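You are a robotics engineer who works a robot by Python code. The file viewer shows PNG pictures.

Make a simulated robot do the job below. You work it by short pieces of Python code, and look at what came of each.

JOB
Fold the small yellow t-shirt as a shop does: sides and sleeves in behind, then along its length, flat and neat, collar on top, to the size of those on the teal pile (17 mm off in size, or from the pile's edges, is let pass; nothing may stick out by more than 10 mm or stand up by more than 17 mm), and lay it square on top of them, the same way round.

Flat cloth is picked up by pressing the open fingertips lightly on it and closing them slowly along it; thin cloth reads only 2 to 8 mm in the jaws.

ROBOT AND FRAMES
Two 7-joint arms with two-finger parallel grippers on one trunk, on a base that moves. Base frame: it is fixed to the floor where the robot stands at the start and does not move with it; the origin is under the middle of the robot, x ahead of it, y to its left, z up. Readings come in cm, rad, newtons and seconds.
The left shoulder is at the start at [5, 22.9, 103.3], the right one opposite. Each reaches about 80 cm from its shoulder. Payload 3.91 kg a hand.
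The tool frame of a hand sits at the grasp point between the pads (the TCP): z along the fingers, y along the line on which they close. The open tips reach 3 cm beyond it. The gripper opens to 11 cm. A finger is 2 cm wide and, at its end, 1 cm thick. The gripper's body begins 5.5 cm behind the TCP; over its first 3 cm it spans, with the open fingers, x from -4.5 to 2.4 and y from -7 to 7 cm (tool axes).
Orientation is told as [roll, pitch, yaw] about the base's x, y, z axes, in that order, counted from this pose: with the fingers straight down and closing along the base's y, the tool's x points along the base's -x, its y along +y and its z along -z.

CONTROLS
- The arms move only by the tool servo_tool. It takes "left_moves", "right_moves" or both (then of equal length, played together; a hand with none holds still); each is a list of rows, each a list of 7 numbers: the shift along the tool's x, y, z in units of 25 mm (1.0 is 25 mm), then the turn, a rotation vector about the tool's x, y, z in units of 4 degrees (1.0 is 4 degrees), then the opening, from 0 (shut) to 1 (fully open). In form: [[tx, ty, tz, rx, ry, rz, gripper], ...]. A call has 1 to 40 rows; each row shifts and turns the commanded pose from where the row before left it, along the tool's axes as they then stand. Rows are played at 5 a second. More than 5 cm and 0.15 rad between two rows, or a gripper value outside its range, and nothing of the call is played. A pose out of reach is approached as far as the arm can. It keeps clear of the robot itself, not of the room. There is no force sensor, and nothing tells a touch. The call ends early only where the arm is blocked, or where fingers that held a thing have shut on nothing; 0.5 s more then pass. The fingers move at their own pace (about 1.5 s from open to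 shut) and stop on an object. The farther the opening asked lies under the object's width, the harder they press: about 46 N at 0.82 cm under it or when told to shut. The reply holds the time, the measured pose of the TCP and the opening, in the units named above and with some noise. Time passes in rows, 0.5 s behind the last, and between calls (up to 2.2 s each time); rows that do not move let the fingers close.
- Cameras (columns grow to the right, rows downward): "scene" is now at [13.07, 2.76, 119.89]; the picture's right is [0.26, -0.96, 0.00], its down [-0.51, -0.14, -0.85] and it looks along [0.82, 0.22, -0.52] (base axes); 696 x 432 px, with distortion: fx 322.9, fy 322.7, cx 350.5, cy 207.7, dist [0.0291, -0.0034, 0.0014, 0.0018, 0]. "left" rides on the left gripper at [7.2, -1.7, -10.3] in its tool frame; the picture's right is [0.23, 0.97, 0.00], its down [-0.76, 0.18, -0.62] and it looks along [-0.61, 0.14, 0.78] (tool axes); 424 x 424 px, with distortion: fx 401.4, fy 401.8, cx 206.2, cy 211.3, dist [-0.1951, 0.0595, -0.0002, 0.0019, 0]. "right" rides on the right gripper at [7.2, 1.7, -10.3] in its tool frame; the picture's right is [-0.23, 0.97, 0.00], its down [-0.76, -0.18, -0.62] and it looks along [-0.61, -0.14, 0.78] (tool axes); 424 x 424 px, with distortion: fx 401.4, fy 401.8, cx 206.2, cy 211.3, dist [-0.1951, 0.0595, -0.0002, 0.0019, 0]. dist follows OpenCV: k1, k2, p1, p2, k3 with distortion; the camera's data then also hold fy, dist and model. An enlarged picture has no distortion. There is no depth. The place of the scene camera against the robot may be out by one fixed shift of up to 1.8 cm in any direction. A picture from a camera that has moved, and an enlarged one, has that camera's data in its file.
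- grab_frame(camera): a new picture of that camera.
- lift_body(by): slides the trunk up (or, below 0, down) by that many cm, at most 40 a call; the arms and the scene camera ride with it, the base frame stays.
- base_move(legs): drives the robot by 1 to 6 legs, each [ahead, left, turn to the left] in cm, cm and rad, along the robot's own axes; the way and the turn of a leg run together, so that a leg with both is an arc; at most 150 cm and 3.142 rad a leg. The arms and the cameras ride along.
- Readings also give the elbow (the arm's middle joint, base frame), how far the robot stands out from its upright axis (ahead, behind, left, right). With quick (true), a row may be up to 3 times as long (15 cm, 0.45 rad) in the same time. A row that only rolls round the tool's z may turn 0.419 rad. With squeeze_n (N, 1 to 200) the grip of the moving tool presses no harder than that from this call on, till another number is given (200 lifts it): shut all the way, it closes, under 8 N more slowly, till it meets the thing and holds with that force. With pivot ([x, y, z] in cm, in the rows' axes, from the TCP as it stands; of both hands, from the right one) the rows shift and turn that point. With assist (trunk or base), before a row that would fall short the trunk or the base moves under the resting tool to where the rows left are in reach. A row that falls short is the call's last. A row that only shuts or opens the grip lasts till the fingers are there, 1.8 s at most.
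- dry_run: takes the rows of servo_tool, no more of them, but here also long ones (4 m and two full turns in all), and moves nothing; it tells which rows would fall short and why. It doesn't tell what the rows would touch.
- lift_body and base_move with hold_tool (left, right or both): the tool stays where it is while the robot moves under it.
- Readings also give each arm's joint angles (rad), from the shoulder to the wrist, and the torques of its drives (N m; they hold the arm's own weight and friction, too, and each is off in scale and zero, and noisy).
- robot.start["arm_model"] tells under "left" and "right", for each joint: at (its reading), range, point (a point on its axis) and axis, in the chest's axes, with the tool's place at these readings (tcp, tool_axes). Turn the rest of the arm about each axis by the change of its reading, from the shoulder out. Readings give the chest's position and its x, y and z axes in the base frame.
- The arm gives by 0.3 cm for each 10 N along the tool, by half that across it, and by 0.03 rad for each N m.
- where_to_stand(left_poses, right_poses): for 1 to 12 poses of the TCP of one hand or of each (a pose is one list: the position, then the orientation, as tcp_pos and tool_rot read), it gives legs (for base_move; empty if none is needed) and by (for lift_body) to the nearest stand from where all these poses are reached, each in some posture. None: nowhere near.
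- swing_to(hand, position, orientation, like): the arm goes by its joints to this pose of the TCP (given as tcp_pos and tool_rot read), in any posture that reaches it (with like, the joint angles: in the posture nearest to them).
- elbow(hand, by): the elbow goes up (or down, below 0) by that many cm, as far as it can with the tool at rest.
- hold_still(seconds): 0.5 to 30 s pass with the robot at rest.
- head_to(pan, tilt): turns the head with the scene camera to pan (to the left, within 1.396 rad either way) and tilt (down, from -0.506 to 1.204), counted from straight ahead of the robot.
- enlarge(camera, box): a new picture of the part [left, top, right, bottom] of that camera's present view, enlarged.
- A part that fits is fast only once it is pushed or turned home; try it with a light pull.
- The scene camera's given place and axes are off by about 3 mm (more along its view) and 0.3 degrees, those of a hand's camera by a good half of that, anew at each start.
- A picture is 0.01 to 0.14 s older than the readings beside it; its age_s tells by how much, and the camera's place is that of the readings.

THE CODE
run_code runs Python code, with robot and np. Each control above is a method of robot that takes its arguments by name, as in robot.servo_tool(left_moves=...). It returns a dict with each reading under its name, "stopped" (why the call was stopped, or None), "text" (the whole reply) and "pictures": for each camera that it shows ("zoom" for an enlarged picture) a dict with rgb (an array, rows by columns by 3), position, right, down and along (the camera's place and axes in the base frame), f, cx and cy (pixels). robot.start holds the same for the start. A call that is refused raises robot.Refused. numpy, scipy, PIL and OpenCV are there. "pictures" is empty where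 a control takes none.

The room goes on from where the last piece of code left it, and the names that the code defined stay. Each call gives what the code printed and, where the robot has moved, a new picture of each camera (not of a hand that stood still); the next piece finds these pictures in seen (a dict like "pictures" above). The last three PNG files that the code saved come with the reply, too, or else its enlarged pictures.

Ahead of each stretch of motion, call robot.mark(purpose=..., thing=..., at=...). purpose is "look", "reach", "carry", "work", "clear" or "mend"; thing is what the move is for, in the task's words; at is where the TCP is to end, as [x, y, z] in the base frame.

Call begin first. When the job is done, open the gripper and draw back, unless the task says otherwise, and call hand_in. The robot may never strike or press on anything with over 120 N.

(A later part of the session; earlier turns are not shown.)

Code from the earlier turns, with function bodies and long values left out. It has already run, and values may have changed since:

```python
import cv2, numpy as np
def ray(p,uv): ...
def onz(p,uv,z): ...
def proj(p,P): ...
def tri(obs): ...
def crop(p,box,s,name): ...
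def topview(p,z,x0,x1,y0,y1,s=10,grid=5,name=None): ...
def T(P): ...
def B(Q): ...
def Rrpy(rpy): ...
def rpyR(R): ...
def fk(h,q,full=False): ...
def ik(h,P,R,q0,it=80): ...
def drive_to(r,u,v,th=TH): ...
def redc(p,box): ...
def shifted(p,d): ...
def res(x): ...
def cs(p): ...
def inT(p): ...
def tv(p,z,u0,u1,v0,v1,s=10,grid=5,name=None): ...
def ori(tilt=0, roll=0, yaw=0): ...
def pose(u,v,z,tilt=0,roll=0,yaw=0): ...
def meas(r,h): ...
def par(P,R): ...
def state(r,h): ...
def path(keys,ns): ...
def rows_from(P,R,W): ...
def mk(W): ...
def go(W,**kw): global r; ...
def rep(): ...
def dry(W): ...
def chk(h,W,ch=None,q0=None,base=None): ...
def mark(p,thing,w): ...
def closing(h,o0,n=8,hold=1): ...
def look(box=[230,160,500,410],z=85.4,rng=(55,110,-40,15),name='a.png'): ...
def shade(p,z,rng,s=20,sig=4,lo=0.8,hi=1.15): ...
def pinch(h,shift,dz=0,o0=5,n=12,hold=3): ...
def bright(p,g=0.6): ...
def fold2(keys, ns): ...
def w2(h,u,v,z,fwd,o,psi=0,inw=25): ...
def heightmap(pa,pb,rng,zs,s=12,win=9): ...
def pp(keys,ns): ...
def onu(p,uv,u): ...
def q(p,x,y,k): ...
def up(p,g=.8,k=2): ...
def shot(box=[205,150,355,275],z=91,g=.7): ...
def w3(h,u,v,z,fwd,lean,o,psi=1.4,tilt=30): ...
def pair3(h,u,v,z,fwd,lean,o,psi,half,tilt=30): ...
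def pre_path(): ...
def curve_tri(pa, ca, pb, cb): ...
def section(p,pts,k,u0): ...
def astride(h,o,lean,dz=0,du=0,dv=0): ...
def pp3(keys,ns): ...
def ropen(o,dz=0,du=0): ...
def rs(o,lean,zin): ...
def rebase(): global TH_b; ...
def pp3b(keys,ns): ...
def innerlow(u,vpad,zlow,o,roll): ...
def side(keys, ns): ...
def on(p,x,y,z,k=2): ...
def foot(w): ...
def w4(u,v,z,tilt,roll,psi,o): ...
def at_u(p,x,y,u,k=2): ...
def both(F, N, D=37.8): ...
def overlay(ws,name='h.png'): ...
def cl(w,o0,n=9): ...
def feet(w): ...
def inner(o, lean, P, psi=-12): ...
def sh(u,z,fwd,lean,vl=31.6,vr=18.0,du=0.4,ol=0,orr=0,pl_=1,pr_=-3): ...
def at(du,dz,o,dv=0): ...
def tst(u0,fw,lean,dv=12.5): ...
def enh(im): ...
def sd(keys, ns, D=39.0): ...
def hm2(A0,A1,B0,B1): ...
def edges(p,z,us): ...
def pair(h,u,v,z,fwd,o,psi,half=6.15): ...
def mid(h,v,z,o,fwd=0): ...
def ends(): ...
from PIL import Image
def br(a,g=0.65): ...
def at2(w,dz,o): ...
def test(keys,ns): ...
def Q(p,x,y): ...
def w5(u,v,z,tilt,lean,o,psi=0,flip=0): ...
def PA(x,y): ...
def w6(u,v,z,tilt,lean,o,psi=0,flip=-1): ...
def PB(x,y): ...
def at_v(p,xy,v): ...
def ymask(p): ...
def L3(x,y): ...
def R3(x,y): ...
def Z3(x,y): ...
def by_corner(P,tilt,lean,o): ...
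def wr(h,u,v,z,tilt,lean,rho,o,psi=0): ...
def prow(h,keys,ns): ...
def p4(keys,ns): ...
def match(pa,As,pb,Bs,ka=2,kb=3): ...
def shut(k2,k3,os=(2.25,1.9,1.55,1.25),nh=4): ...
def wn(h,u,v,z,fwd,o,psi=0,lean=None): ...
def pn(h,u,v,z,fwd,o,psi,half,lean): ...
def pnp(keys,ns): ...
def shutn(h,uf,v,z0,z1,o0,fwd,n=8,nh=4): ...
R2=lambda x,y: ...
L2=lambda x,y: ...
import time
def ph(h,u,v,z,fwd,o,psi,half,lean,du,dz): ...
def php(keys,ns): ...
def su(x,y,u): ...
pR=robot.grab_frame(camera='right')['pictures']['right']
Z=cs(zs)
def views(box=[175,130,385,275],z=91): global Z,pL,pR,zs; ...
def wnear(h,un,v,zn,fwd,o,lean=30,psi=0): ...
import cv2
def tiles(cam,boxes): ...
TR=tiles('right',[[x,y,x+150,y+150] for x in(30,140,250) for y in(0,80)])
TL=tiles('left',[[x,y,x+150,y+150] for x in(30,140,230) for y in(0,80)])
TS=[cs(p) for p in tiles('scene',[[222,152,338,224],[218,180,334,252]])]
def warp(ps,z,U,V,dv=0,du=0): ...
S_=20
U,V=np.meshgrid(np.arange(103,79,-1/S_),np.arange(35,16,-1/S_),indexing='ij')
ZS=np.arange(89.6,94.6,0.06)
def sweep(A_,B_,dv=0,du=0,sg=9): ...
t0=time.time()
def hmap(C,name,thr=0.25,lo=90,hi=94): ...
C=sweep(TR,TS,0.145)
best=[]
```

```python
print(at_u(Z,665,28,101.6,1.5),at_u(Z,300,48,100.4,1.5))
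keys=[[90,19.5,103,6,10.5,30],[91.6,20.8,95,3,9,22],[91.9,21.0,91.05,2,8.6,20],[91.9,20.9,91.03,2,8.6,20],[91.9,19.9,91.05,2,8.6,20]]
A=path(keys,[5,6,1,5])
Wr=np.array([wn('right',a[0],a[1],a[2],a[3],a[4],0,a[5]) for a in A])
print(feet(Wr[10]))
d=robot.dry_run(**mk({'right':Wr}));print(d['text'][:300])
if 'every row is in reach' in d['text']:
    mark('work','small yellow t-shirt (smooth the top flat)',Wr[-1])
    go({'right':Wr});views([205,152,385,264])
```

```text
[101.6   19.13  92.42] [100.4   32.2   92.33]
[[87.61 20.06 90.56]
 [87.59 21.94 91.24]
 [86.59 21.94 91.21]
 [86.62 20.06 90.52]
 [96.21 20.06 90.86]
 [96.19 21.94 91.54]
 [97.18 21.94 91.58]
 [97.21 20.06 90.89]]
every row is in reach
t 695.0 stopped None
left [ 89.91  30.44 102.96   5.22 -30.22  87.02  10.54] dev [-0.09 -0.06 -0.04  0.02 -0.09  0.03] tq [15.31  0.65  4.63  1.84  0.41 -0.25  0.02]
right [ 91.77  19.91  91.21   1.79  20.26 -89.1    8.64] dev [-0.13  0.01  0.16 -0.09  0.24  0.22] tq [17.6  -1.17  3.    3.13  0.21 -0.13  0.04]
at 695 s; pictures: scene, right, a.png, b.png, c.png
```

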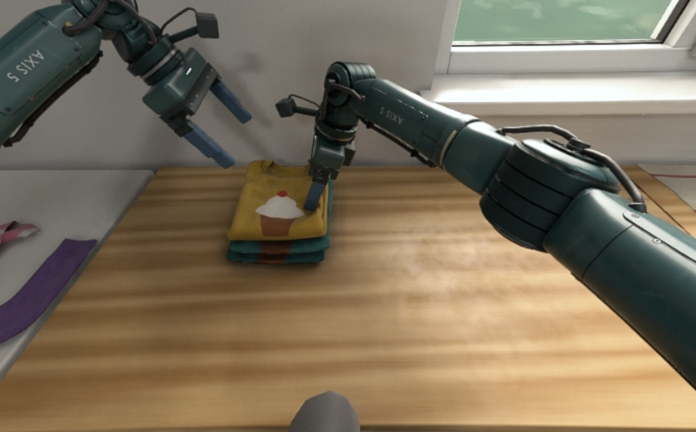

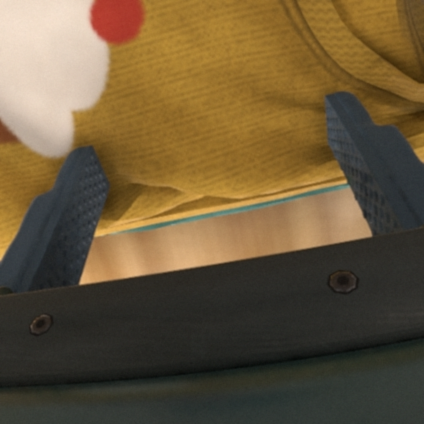

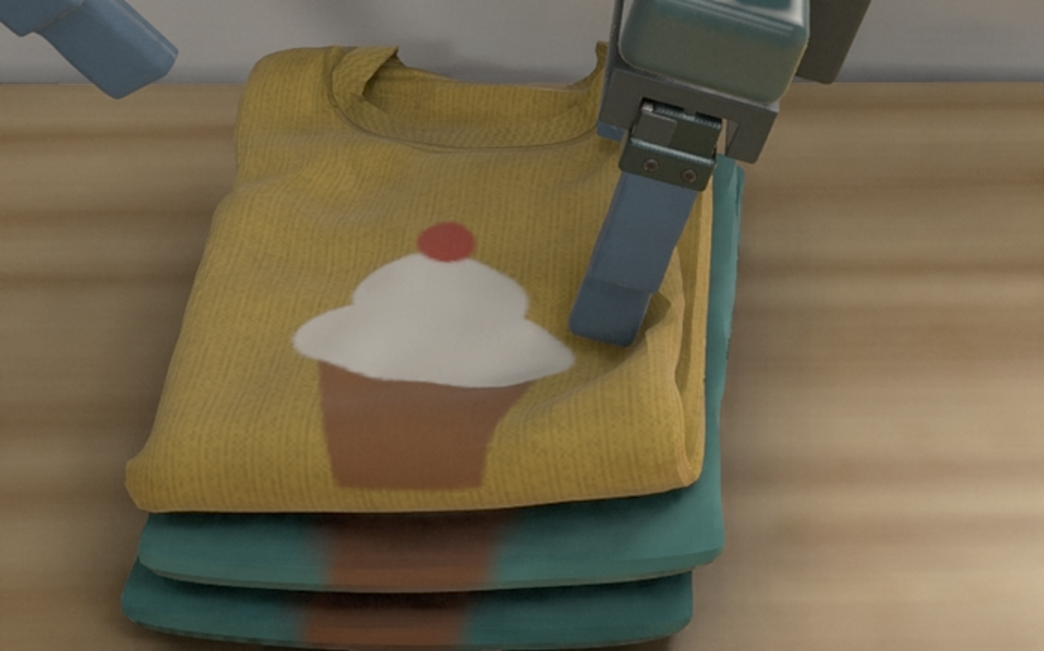

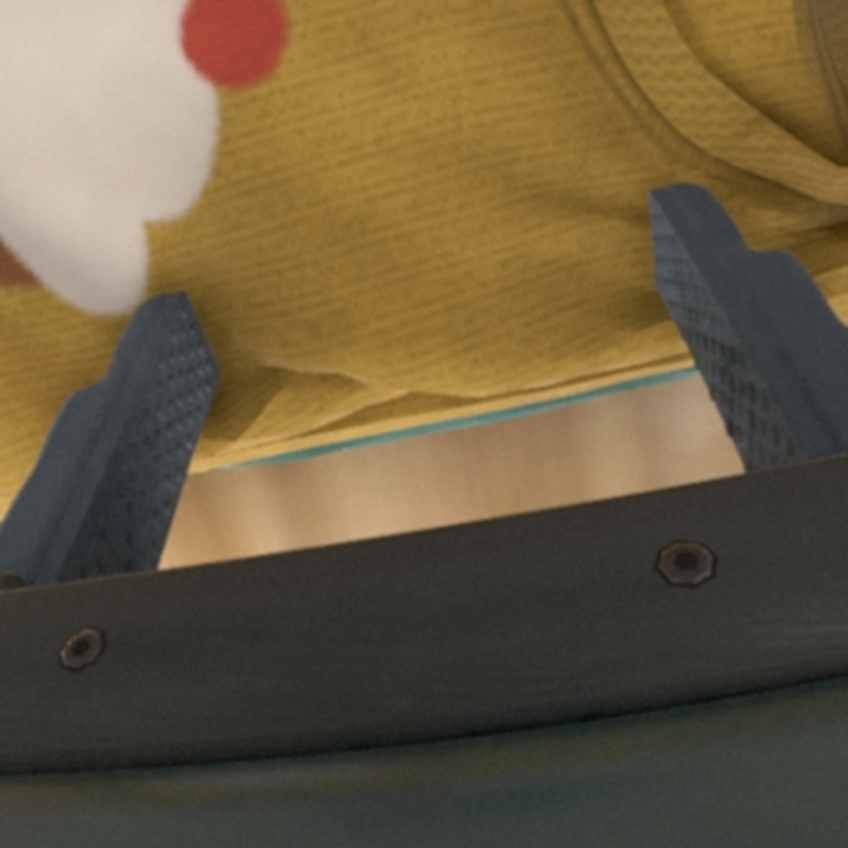

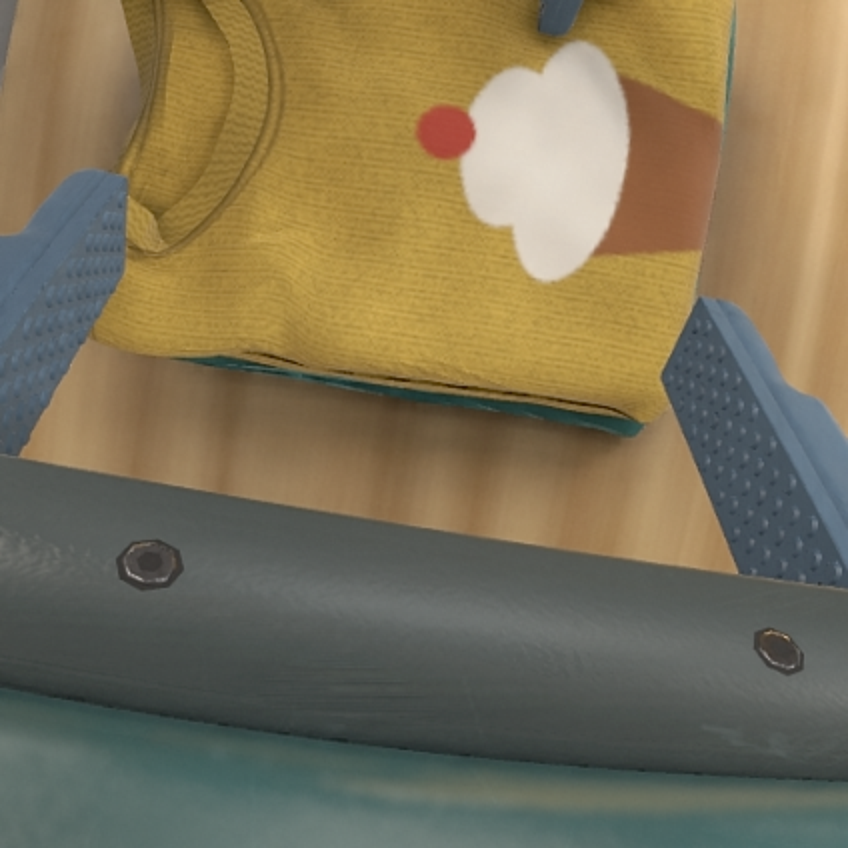

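```python
print(T(pR['position']))
print('top edge',[on(pR,x,y,91.2) for x,y in[(215,452),(300,428),(400,393),(480,397),(580,378),(680,352)]])
print('low edge',[on(pR,x,y,89.7) for x,y in[(200,472),(300,452),(480,413),(690,368)]])
print('scene top',[on(Z,x,y,91.2,1.5) for x,y in[(682,440),(678,380),(683,320),(680,260)]],'low',[on(Z,x,y,89.8,1.5) for x,y in[(703,440),(708,300),(712,200)]])
zr=robot.enlarge(camera='right',box=[70,120,370,270])['pictures']['zoom']
Image.fromarray(up(zr)).save('a.png')
```

```text
[ 92.99  22.18 106.26]
top edge [array([87.16, 17.61, 91.2 ]), array([89.04, 17.77, 91.2 ]), array([91.16, 18.08, 91.2 ]), array([92.68, 17.69, 91.2 ]), array([94.65, 17.69, 91.2 ]), array([96.65, 17.83, 91.2 ])]
low edge [array([86.08, 16.76, 89.7 ]), array([88.5 , 16.78, 89.7 ]), array([92.58, 16.89, 89.7 ]), array([97.19, 17.  , 89.7 ])]
scene top [array([81.94, 17.38, 91.2 ]), array([84.45, 17.65, 91.2 ]), array([87.14, 17.66, 91.2 ]), array([90.03, 17.93, 91.2 ])] low [array([83.29, 16.9 , 89.8 ]), array([89.65, 17.07, 89.8 ]), array([94.87, 17.2 , 89.8 ])]
at 695 s; pictures: a.png
```

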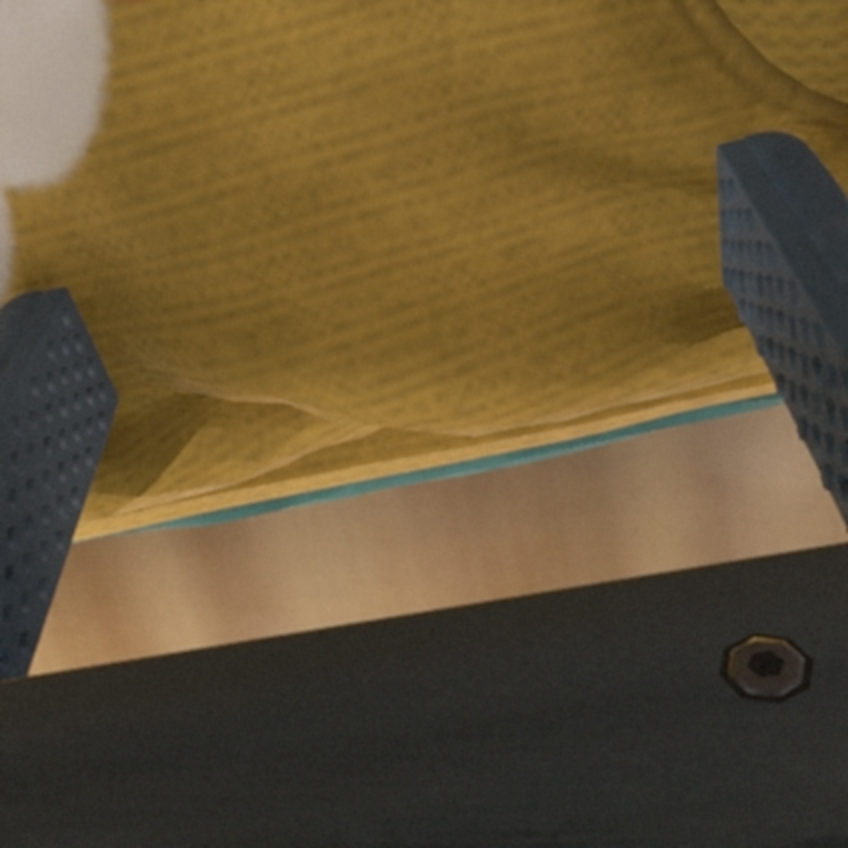

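```python
keys=[[91.9,19.9,91.05,2,8.6,20],[91.9,19.4,91.08,2,8.6,20],[91.9,19.3,92.6,2,8.6,20],[91.5,18.8,98,4,10,24],[90.5,18,105,7,11,28]]
A=path(keys,[3,4,4,5])
Wr=np.array([wn('right',a[0],a[1],a[2],a[3],a[4],0,a[5]) for a in A])
d=robot.dry_run(**mk({'right':Wr}));print(d['text'][:300])
if 'every row is in reach' in d['text']:
    mark('work','small yellow t-shirt (smooth the top flat)',Wr[-1])
    go({'right':Wr});views([205,152,385,264])
    tv(pR,91,76,104,12,36,36,1,'c.png')
```

```text
every row is in reach
t 698.6 stopped None
left [ 89.91  30.45 102.96   5.22 -30.22  87.02  10.54] dev [-0.09 -0.05 -0.04  0.02 -0.09  0.03] tq [15.29  0.79  4.43  2.18  0.43 -0.26  0.04]
right [ 90.37  17.92 105.15   6.26  27.89 -86.84  10.95] dev [-0.13 -0.08  0.15  0.08 -0.29 -0.14] tq [17.97 -1.42  4.89  1.96  0.26 -0.32  0.01]
at 699 s; pictures: scene, right, a.png, b.png, c.png
```

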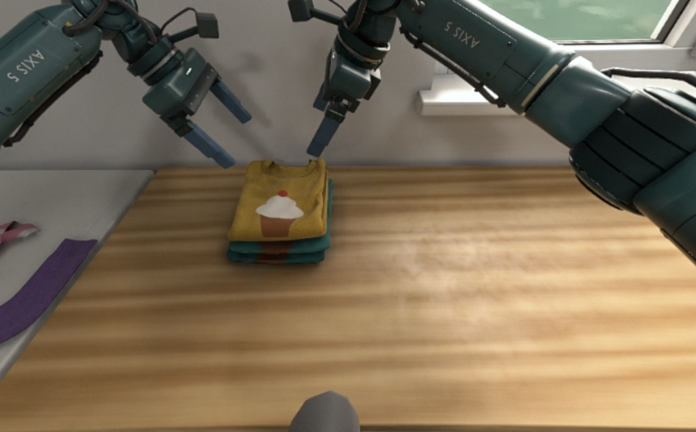

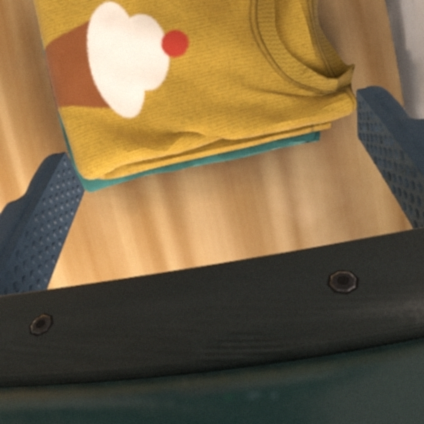

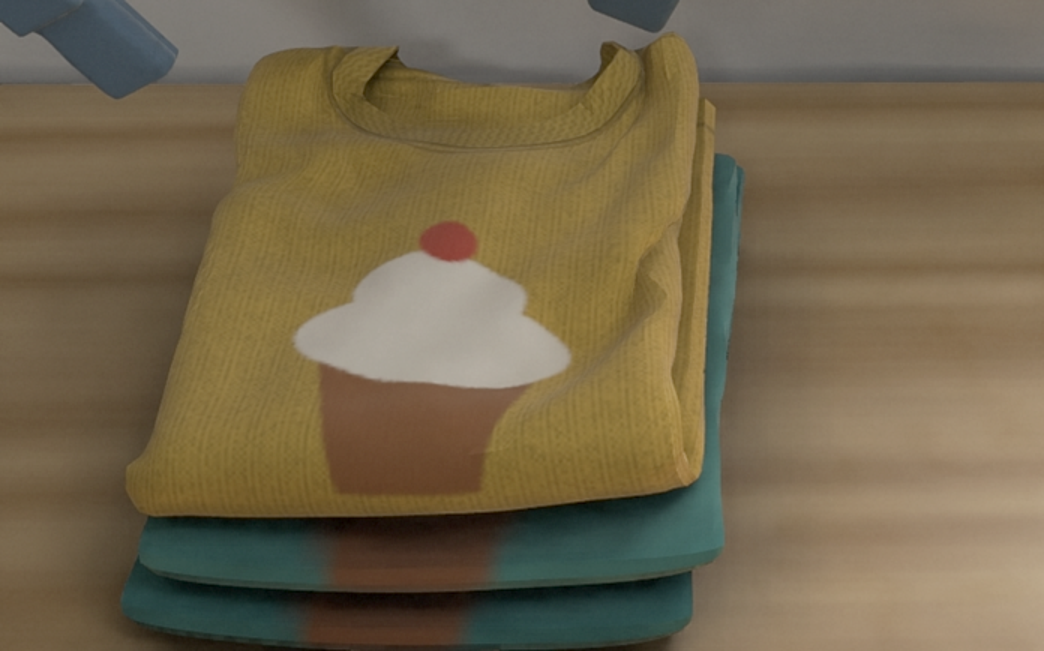

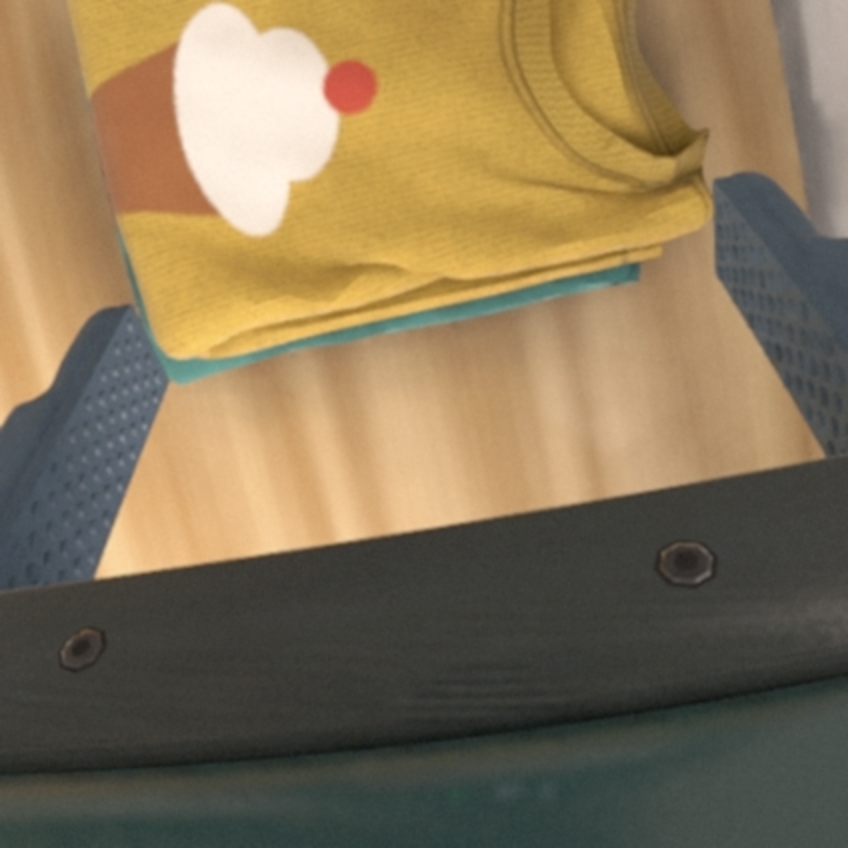

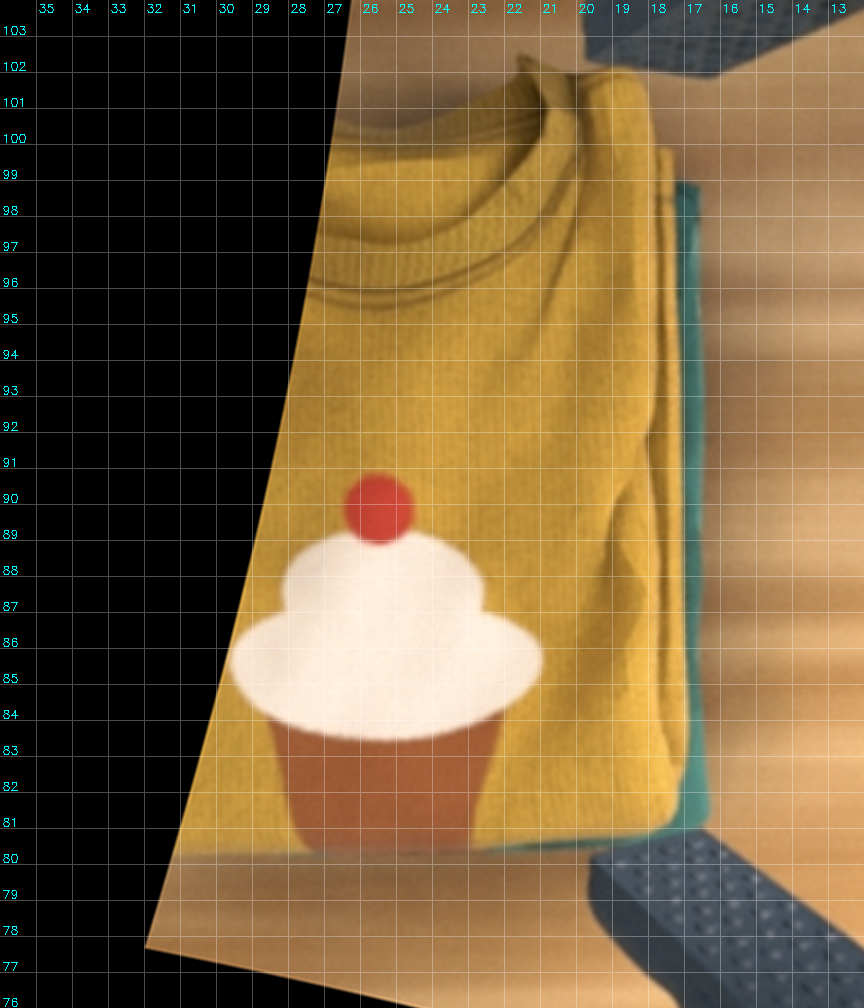

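```python
TR=tiles('right',[[x,y,x+140,y+140] for x in(30,130,230) for y in(0,60)])
TL=tiles('left',[[x,y,x+150,y+150] for x in(30,140,230) for y in(0,80)])
TS=[cs(p) for p in tiles('scene',[[222,152,338,224],[218,180,334,252]])]
C=sweep(TR,TS,0.12);H1,M1_=hmap(C,'a.png',0.3)
best=[]
for dv in(-0.45,-0.33,-0.22,0.25,0.36):
    C2=sweep(TL,TS,dv);best.append((C2.max(0)[60:420,60:240].mean(),dv,C2));print(dv,best[-1][0])
H2,M2_=hmap(max(best,key=lambda a:a[0])[2],'b.png',0.3)
Image.fromarray(up(TL[1])).save('c.png')
```

```text
-0.45 0.21248083
-0.33 0.2130203
-0.22 0.21490867
0.25 0.26609346
0.36 0.3266599
at 699 s; pictures: a.png, b.png, c.png
```

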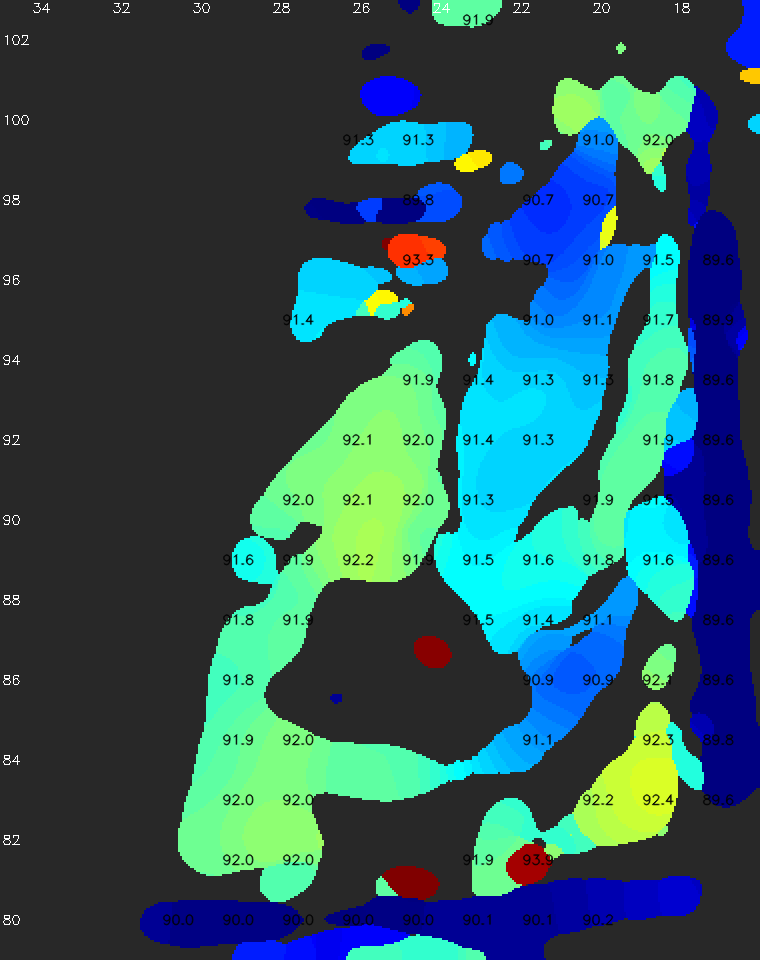

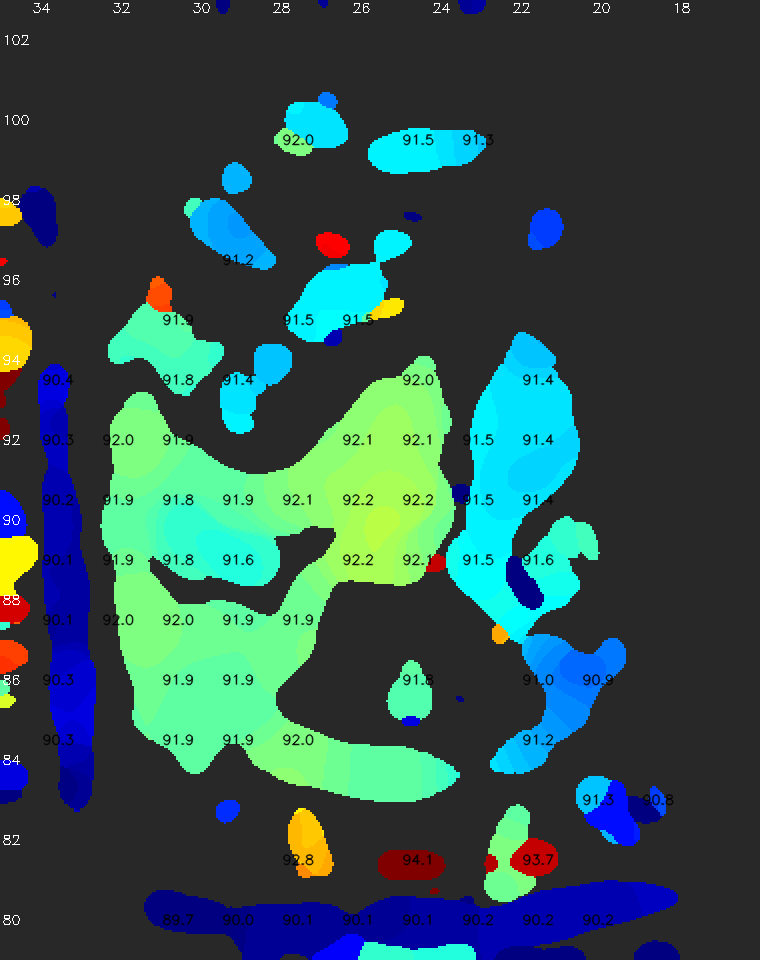

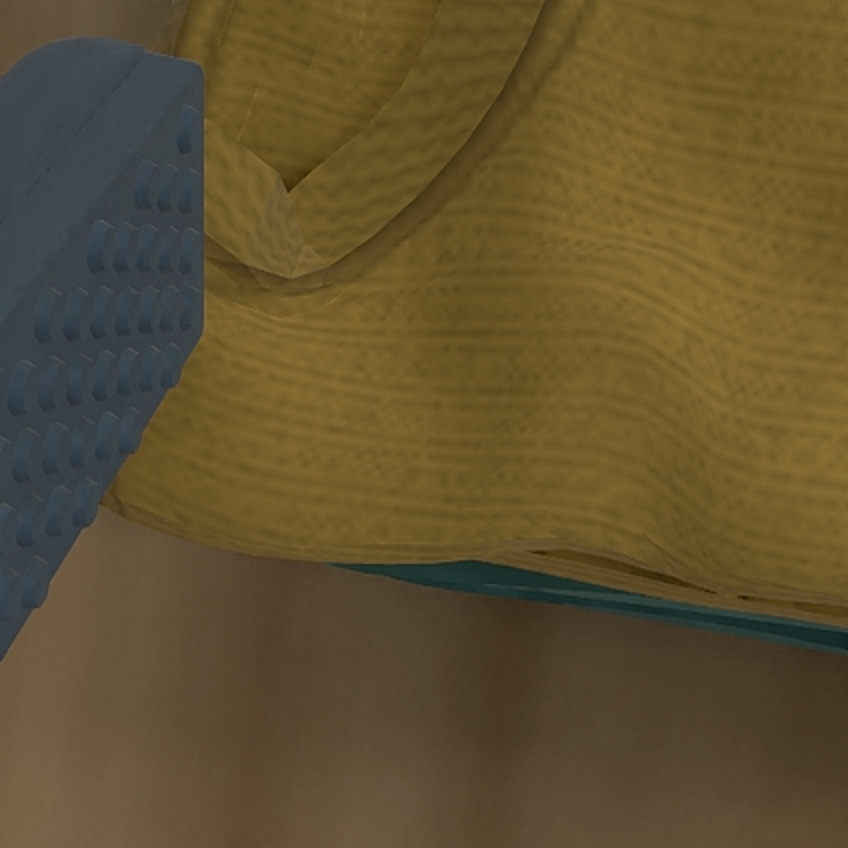

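```python
EL=tiles('left',[[40,130,140,230],[130,140,230,240],[240,150,340,250]])
ER=tiles('right',[[60,110,160,210],[160,90,260,190],[260,50,360,150]])
Image.fromarray(np.hstack([bright(p,.6) for p in EL])).resize((1696,565),Image.BICUBIC).save('a.png')
Image.fromarray(np.hstack([bright(p,.6) for p in ER])).resize((1696,565),Image.BICUBIC).save('b.png')
print(T(EL[0]['position']),T(ER[0]['position']))
```

```text
[ 89.97  30.84 118.19] [ 90.25  18.2  120.41]
at 699 s; pictures: a.png, b.png
```

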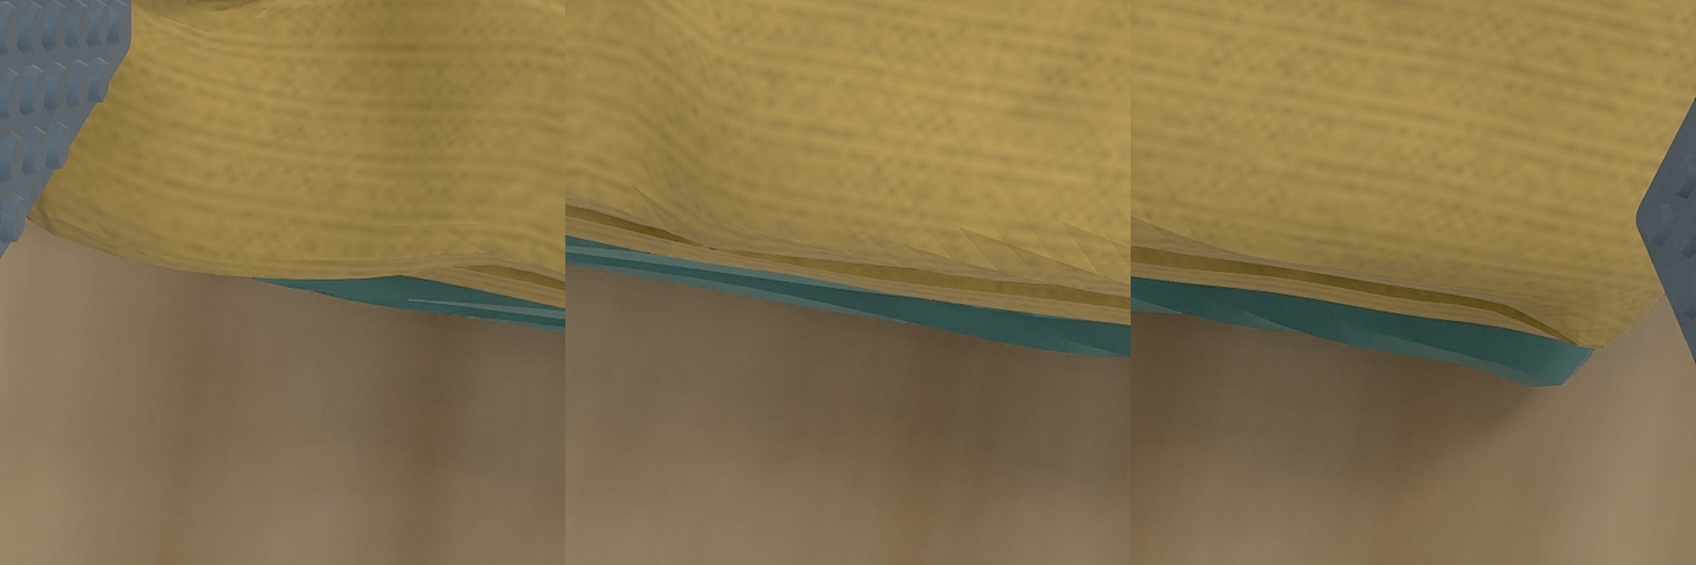

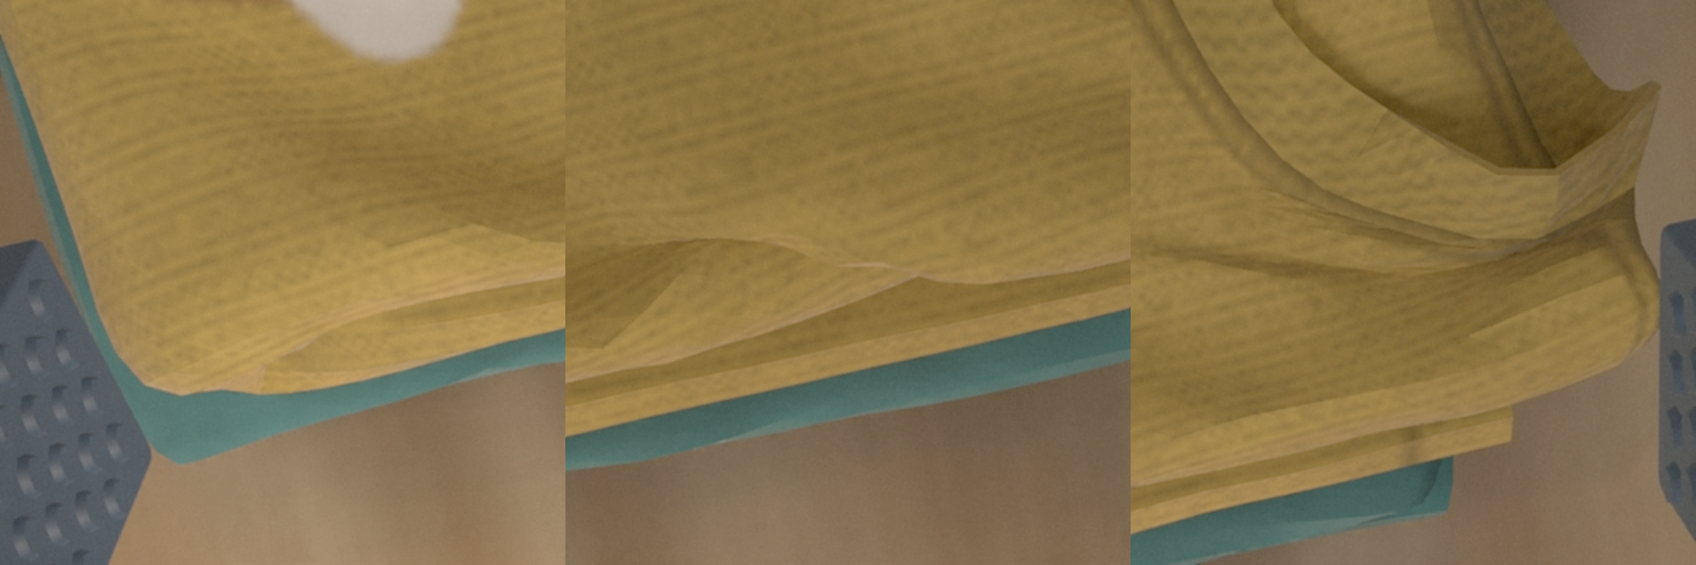

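```python
kk=565.33/424
def e(E,x,y,z): i=int(x//565.33);return np.round(on(E[i],x-i*565.33,y,z,kk),2)
print('R top',[e(ER,x,y,91) for x,y in[(180,394),(350,320),(550,277),(640,370),(780,325),(918,277),(990,283),(1120,260),(1250,463),(1450,415),(1600,370)]])
print('R low',[e(ER,x,y,89.7) for x,y in[(290,395),(450,360),(640,420),(925,357),(1120,310),(1250,503),(1510,441)]])
print('R teal',[e(ER,x,y,88) for x,y in[(180,463),(450,387),(640,460),(925,405),(1120,362),(1250,548),(1450,510)]])
print('L top',[e(EL,x,y,91) for x,y in[(40,225),(200,273),(350,277),(470,262),(720,248),(950,270),(1120,292),(1300,270),(1500,303),(1595,347)]])
print('L low',[e(EL,x,y,89.7) for x,y in[(410,277),(550,303),(720,263),(950,300),(1120,323),(1300,295),(1500,327)]])
print('L teal',[e(EL,x,y,88) for x,y in[(350,298),(550,328),(720,290),(950,334),(1120,356),(1300,333),(1540,386)]])
print('far',e(ER,1660,85,91.7),e(ER,1658,300,91.8),'near',[e(ER,x,y,90.3) for x,y in[(10,40),(60,200),(110,340)]],[e(ER,x,y,88.2) for x,y in[(40,200),(100,370),(150,445)]])
```

```text
R top [array([81.6 , 17.18, 91.  ]), array([84.12, 17.69, 91.  ]), array([86.92, 17.71, 91.  ]), array([88.04, 17.64, 91.  ]), array([89.97, 17.84, 91.  ]), array([91.86, 18.08, 91.  ]), array([92.77, 17.81, 91.  ]), array([94.49, 17.76, 91.  ]), array([96.24, 17.75, 91.  ]), array([99.09, 17.83, 91.  ]), array([101.23,  18.01,  91.  ])]
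R low [array([82.76, 16.8 , 89.7 ]), array([85.11, 16.83, 89.7 ]), array([87.8 , 16.95, 89.7 ]), array([91.82, 16.99, 89.7 ]), array([94.56, 17.07, 89.7 ]), array([96.41, 17.16, 89.7 ]), array([100.28,  17.27,  89.7 ])]
R teal [array([80.46, 16.06, 88.  ]), array([84.73, 16.35, 88.  ]), array([87.54, 16.31, 88.  ]), array([91.77, 16.25, 88.  ]), array([94.66, 16.28, 88.  ]), array([96.64, 16.43, 88.  ]), array([99.77, 16.37, 88.  ])]
L top [array([100.45,  33.8 ,  91.  ]), array([98.37, 34.01, 91.  ]), array([96.48, 33.68, 91.  ]), array([95.01, 33.19, 91.  ]), array([92.59, 33.31, 91.  ]), array([89.8 , 33.03, 91.  ]), array([87.72, 32.89, 91.  ]), array([84.78, 32.72, 91.  ]), array([82.23, 32.63, 91.  ]), array([80.93, 32.94, 91.  ])]
L low [array([96.01, 33.66, 89.7 ]), array([94.11, 33.64, 89.7 ]), array([92.68, 33.62, 89.7 ]), array([89.72, 33.51, 89.7 ]), array([87.53, 33.37, 89.7 ]), array([84.46, 33.13, 89.7 ]), array([81.79, 33.03, 89.7 ])]
L teal [array([97.15, 34.29, 88.  ]), array([94.3 , 34.15, 88.  ]), array([92.77, 34.14, 88.  ]), array([89.62, 34.12, 88.  ]), array([87.3 , 33.96, 88.  ]), array([84.01, 33.78, 88.  ]), array([80.56, 33.86, 88.  ])]
far [102.27  21.49  91.7 ] [101.83  18.76  91.8 ] near [array([80.36, 22.32, 90.3 ]), array([80.46, 20.1 , 90.3 ]), array([80.63, 18.09, 90.3 ])] [array([79.49, 20.29, 88.2 ]), array([79.7 , 17.68, 88.2 ]), array([80.14, 16.43, 88.2 ])]
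at 699 s; pictures: none, as the robot has not moved
```

```python
keys=[[90.5,18,105,7,11,28],[88.7,20,96,1,7,18],[88.4,20.45,90.98,-1.5,6.2,15],[88.4,20.35,90.95,-1.5,6.2,15],[88.4,19.2,90.95,-1.5,6.2,15]]
A=path(keys,[5,7,1,6])
Wr=np.array([wn('right',a[0],a[1],a[2],a[3],a[4],0,a[5]) for a in A])
print(feet(Wr[12]))
d=robot.dry_run(**mk({'right':Wr}));print(d['text'][:300])
if 'every row is in reach' in d['text']:
    mark('work','small yellow t-shirt (smooth the top flat)',Wr[-1])
    go({'right':Wr});views([205,152,385,264])
```

```text
[[85.29 19.38 90.77]
 [85.31 21.32 91.29]
 [84.31 21.32 91.32]
 [84.29 19.38 90.8 ]
 [91.49 19.38 90.61]
 [91.51 21.32 91.13]
 [92.51 21.32 91.1 ]
 [92.49 19.38 90.58]]
every row is in reach
t 702.6 stopped None
left [ 89.91  30.45 102.96   5.22 -30.22  87.02  10.54] dev [-0.09 -0.05 -0.04  0.02 -0.09  0.03] tq [15.3   0.97  4.86  2.08  0.43 -0.25  0.01]
right [ 88.22  19.17  91.15  -1.03  15.13 -90.23   6.22] dev [-0.18 -0.03  0.2   0.42  0.13  0.16] tq [16.79 -1.19  3.87  2.43  0.11 -0.04  0.03]
at 703 s; pictures: scene, right, a.png, b.png, c.png
```

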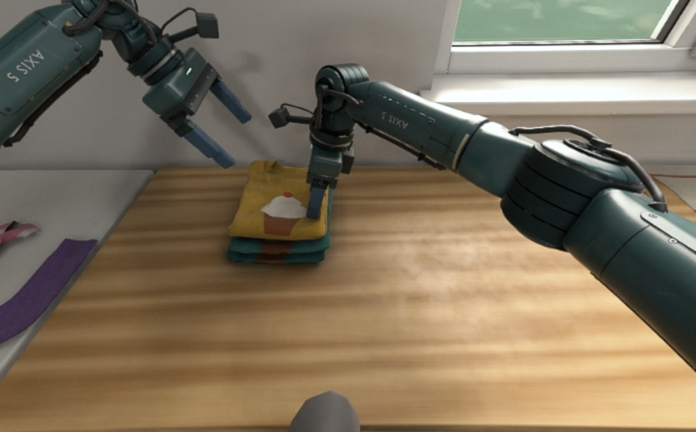

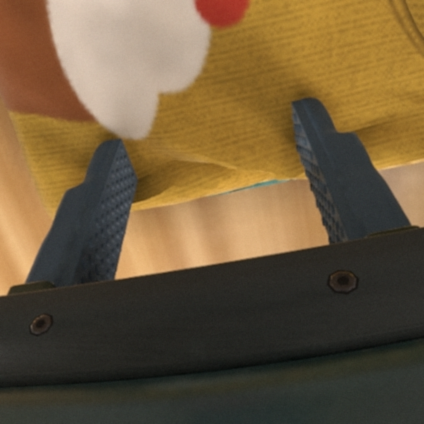

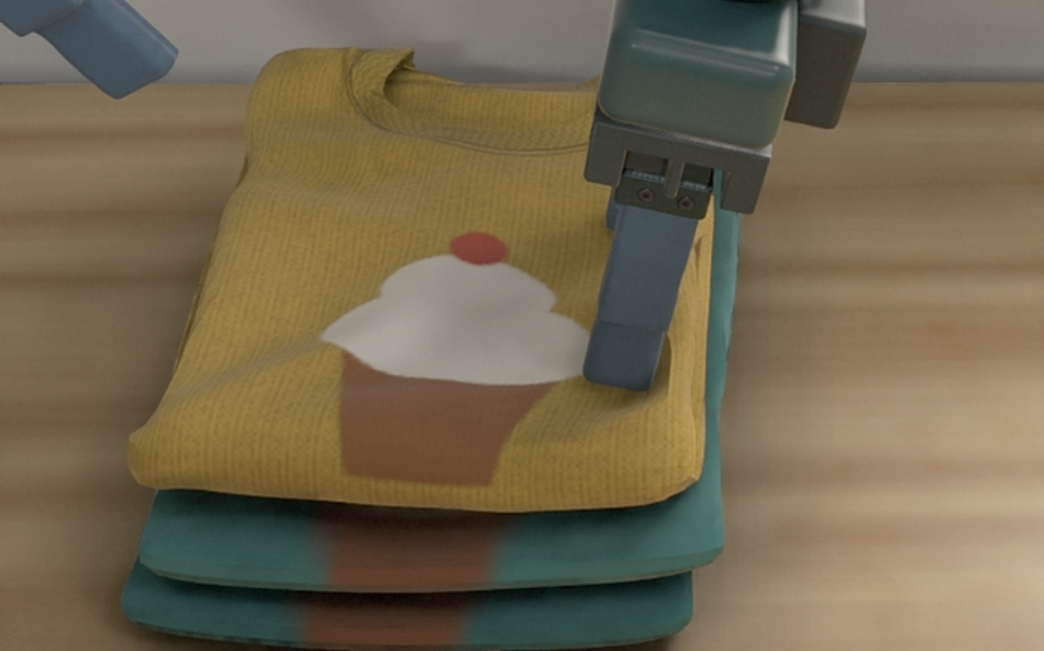

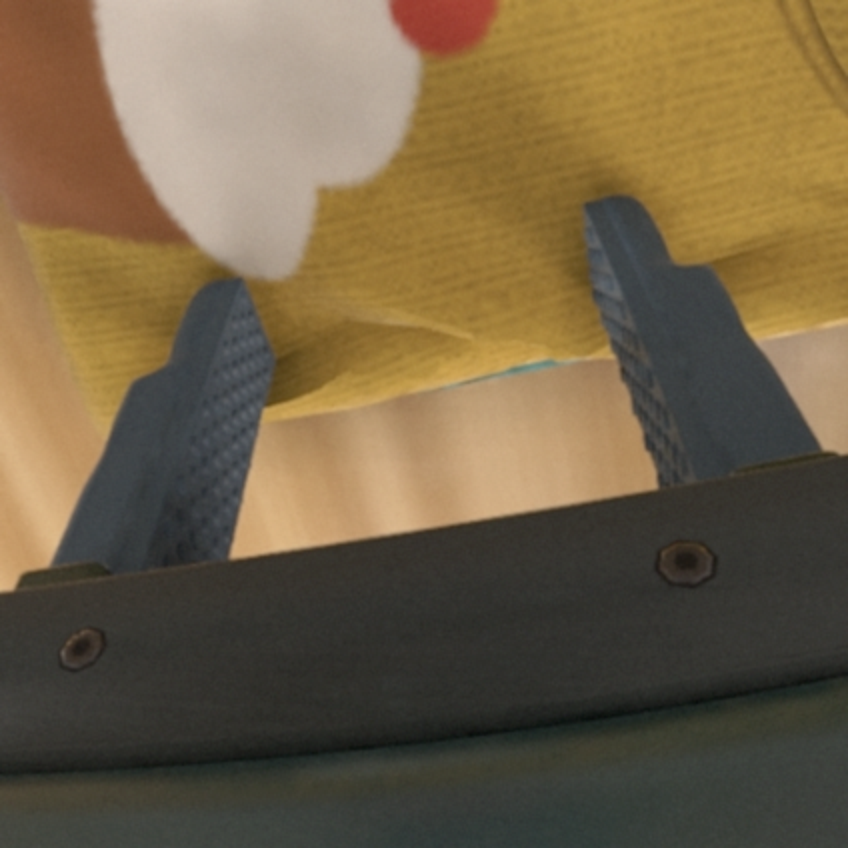

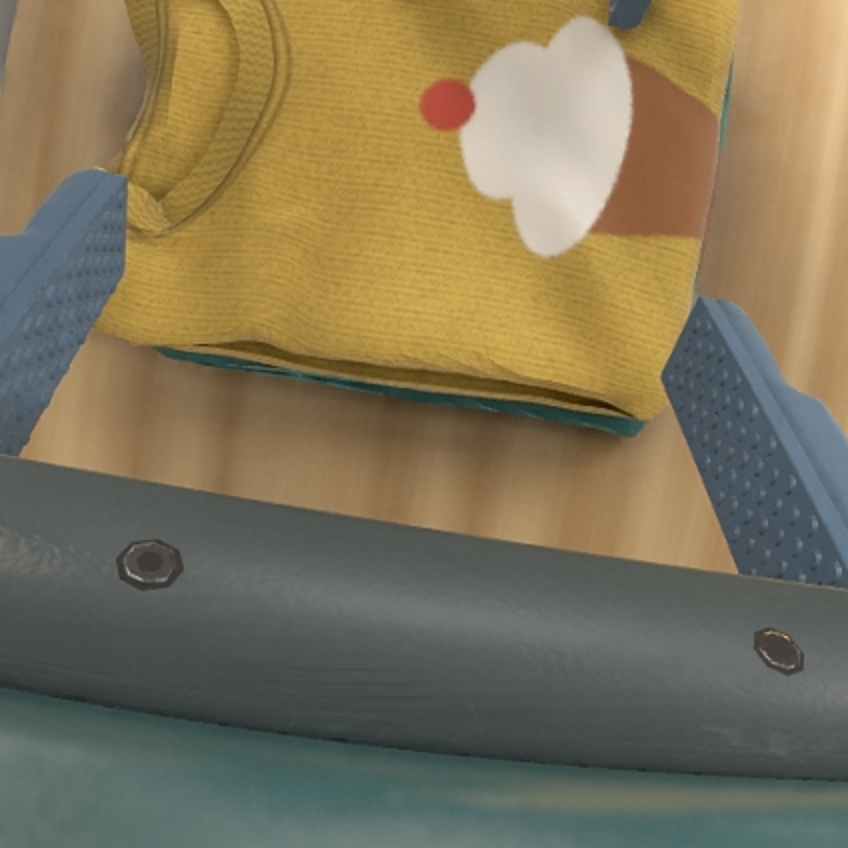

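```python
EL=tiles('left',[[40,130,140,230],[130,140,230,240],[240,150,340,250]])
Image.fromarray(np.hstack([bright(p,.6) for p in EL])).resize((1696,565),Image.BICUBIC).save('a.png')
print(T(pR['position']))
for z in(91,91.5):print('R top',z,[on(pR,x,y,z) for x,y in[(270,420),(350,408),(440,387),(520,366),(600,357),(780,338),(840,322)]])
```

```text
[ 90.28  22.79 105.88]
R top 91 [array([84.78, 17.16, 91.  ]), array([86.51, 17.1 , 91.  ]), array([88.4, 17.2, 91. ]), array([90.03, 17.34, 91.  ]), array([91.6 , 17.23, 91.  ]), array([95.14, 16.98, 91.  ]), array([96.37, 17.09, 91.  ])]
R top 91.5 [array([84.97, 17.35, 91.5 ]), array([86.63, 17.29, 91.5 ]), array([88.46, 17.39, 91.5 ]), array([90.04, 17.52, 91.5 ]), array([91.55, 17.42, 91.5 ]), array([94.98, 17.17, 91.5 ]), array([96.16, 17.28, 91.5 ])]
at 704 s; pictures: a.png
```

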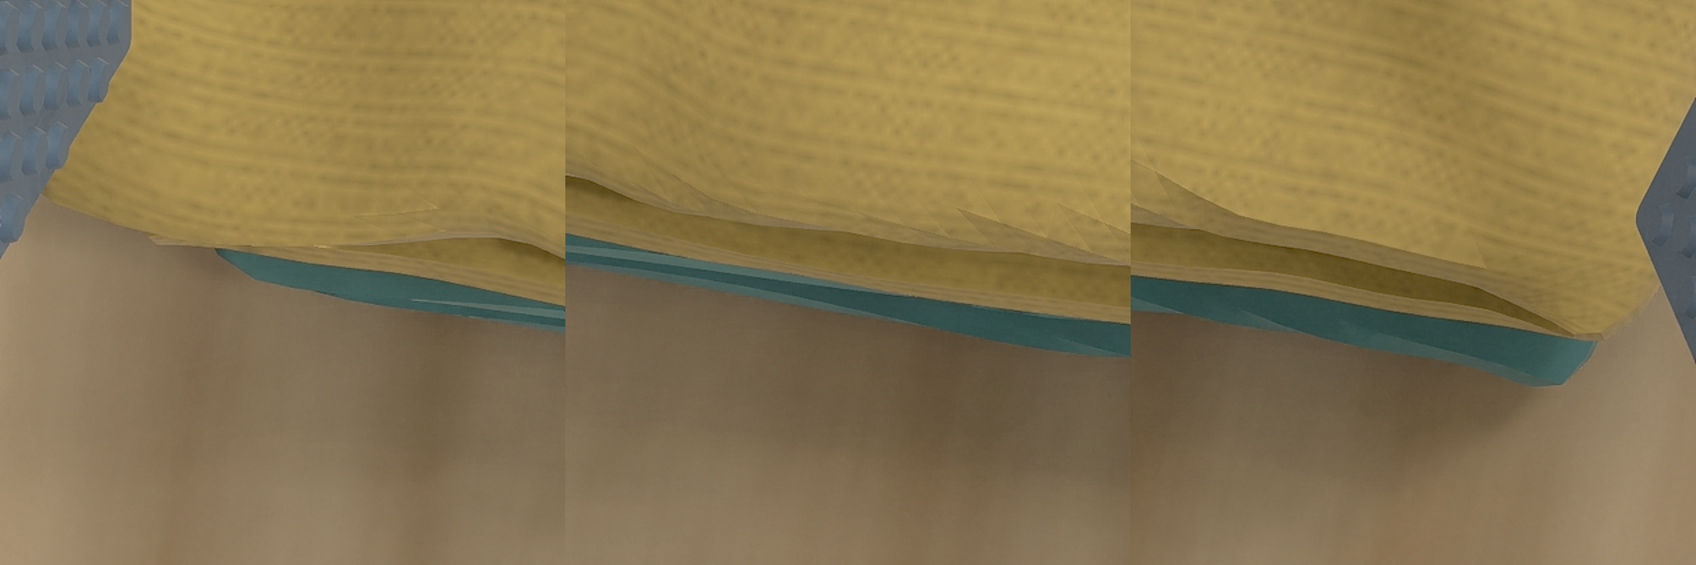

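```python
keys=[[88.4,19.2,90.95,-1.5,6.2,15],[88.4,19.5,91.05,-1.5,6.2,15],[88.4,19.55,92.8,-1.5,6.2,15],[89.2,19,98,2,8.5,21],[90.5,18,105,7,11,28]]
A=path(keys,[3,4,4,5])
Wr=np.array([wn('right',a[0],a[1],a[2],a[3],a[4],0,a[5]) for a in A])
mark('clear','small yellow t-shirt',Wr[-1])
go({'right':Wr});views([205,152,385,264])
EL=tiles('left',[[40,130,140,230],[130,140,230,240],[240,150,340,250]])
ER=tiles('right',[[60,110,160,210],[160,90,260,190],[260,50,360,150]])
Image.fromarray(np.hstack([bright(p,.6) for p in EL])).resize((1696,565),Image.BICUBIC).save('b.png')
Image.fromarray(np.hstack([bright(p,.6) for p in ER])).resize((1696,565),Image.BICUBIC).save('c.png')
```

```text
t 707.5 stopped None
left [ 89.91  30.45 102.96   5.22 -30.22  87.02  10.54] dev [-0.09 -0.05 -0.04  0.02 -0.09  0.03] tq [15.49  1.04  4.72  2.05  0.43 -0.24  0.01]
right [ 90.34  17.89 105.25   6.27  28.17 -86.9   10.85] dev [-0.16 -0.11  0.25  0.09 -0.01 -0.2 ] tq [17.71 -0.87  5.06  1.93  0.26 -0.43  0.01]
at 708 s; pictures: scene, right, a.png, b.png, c.png
```

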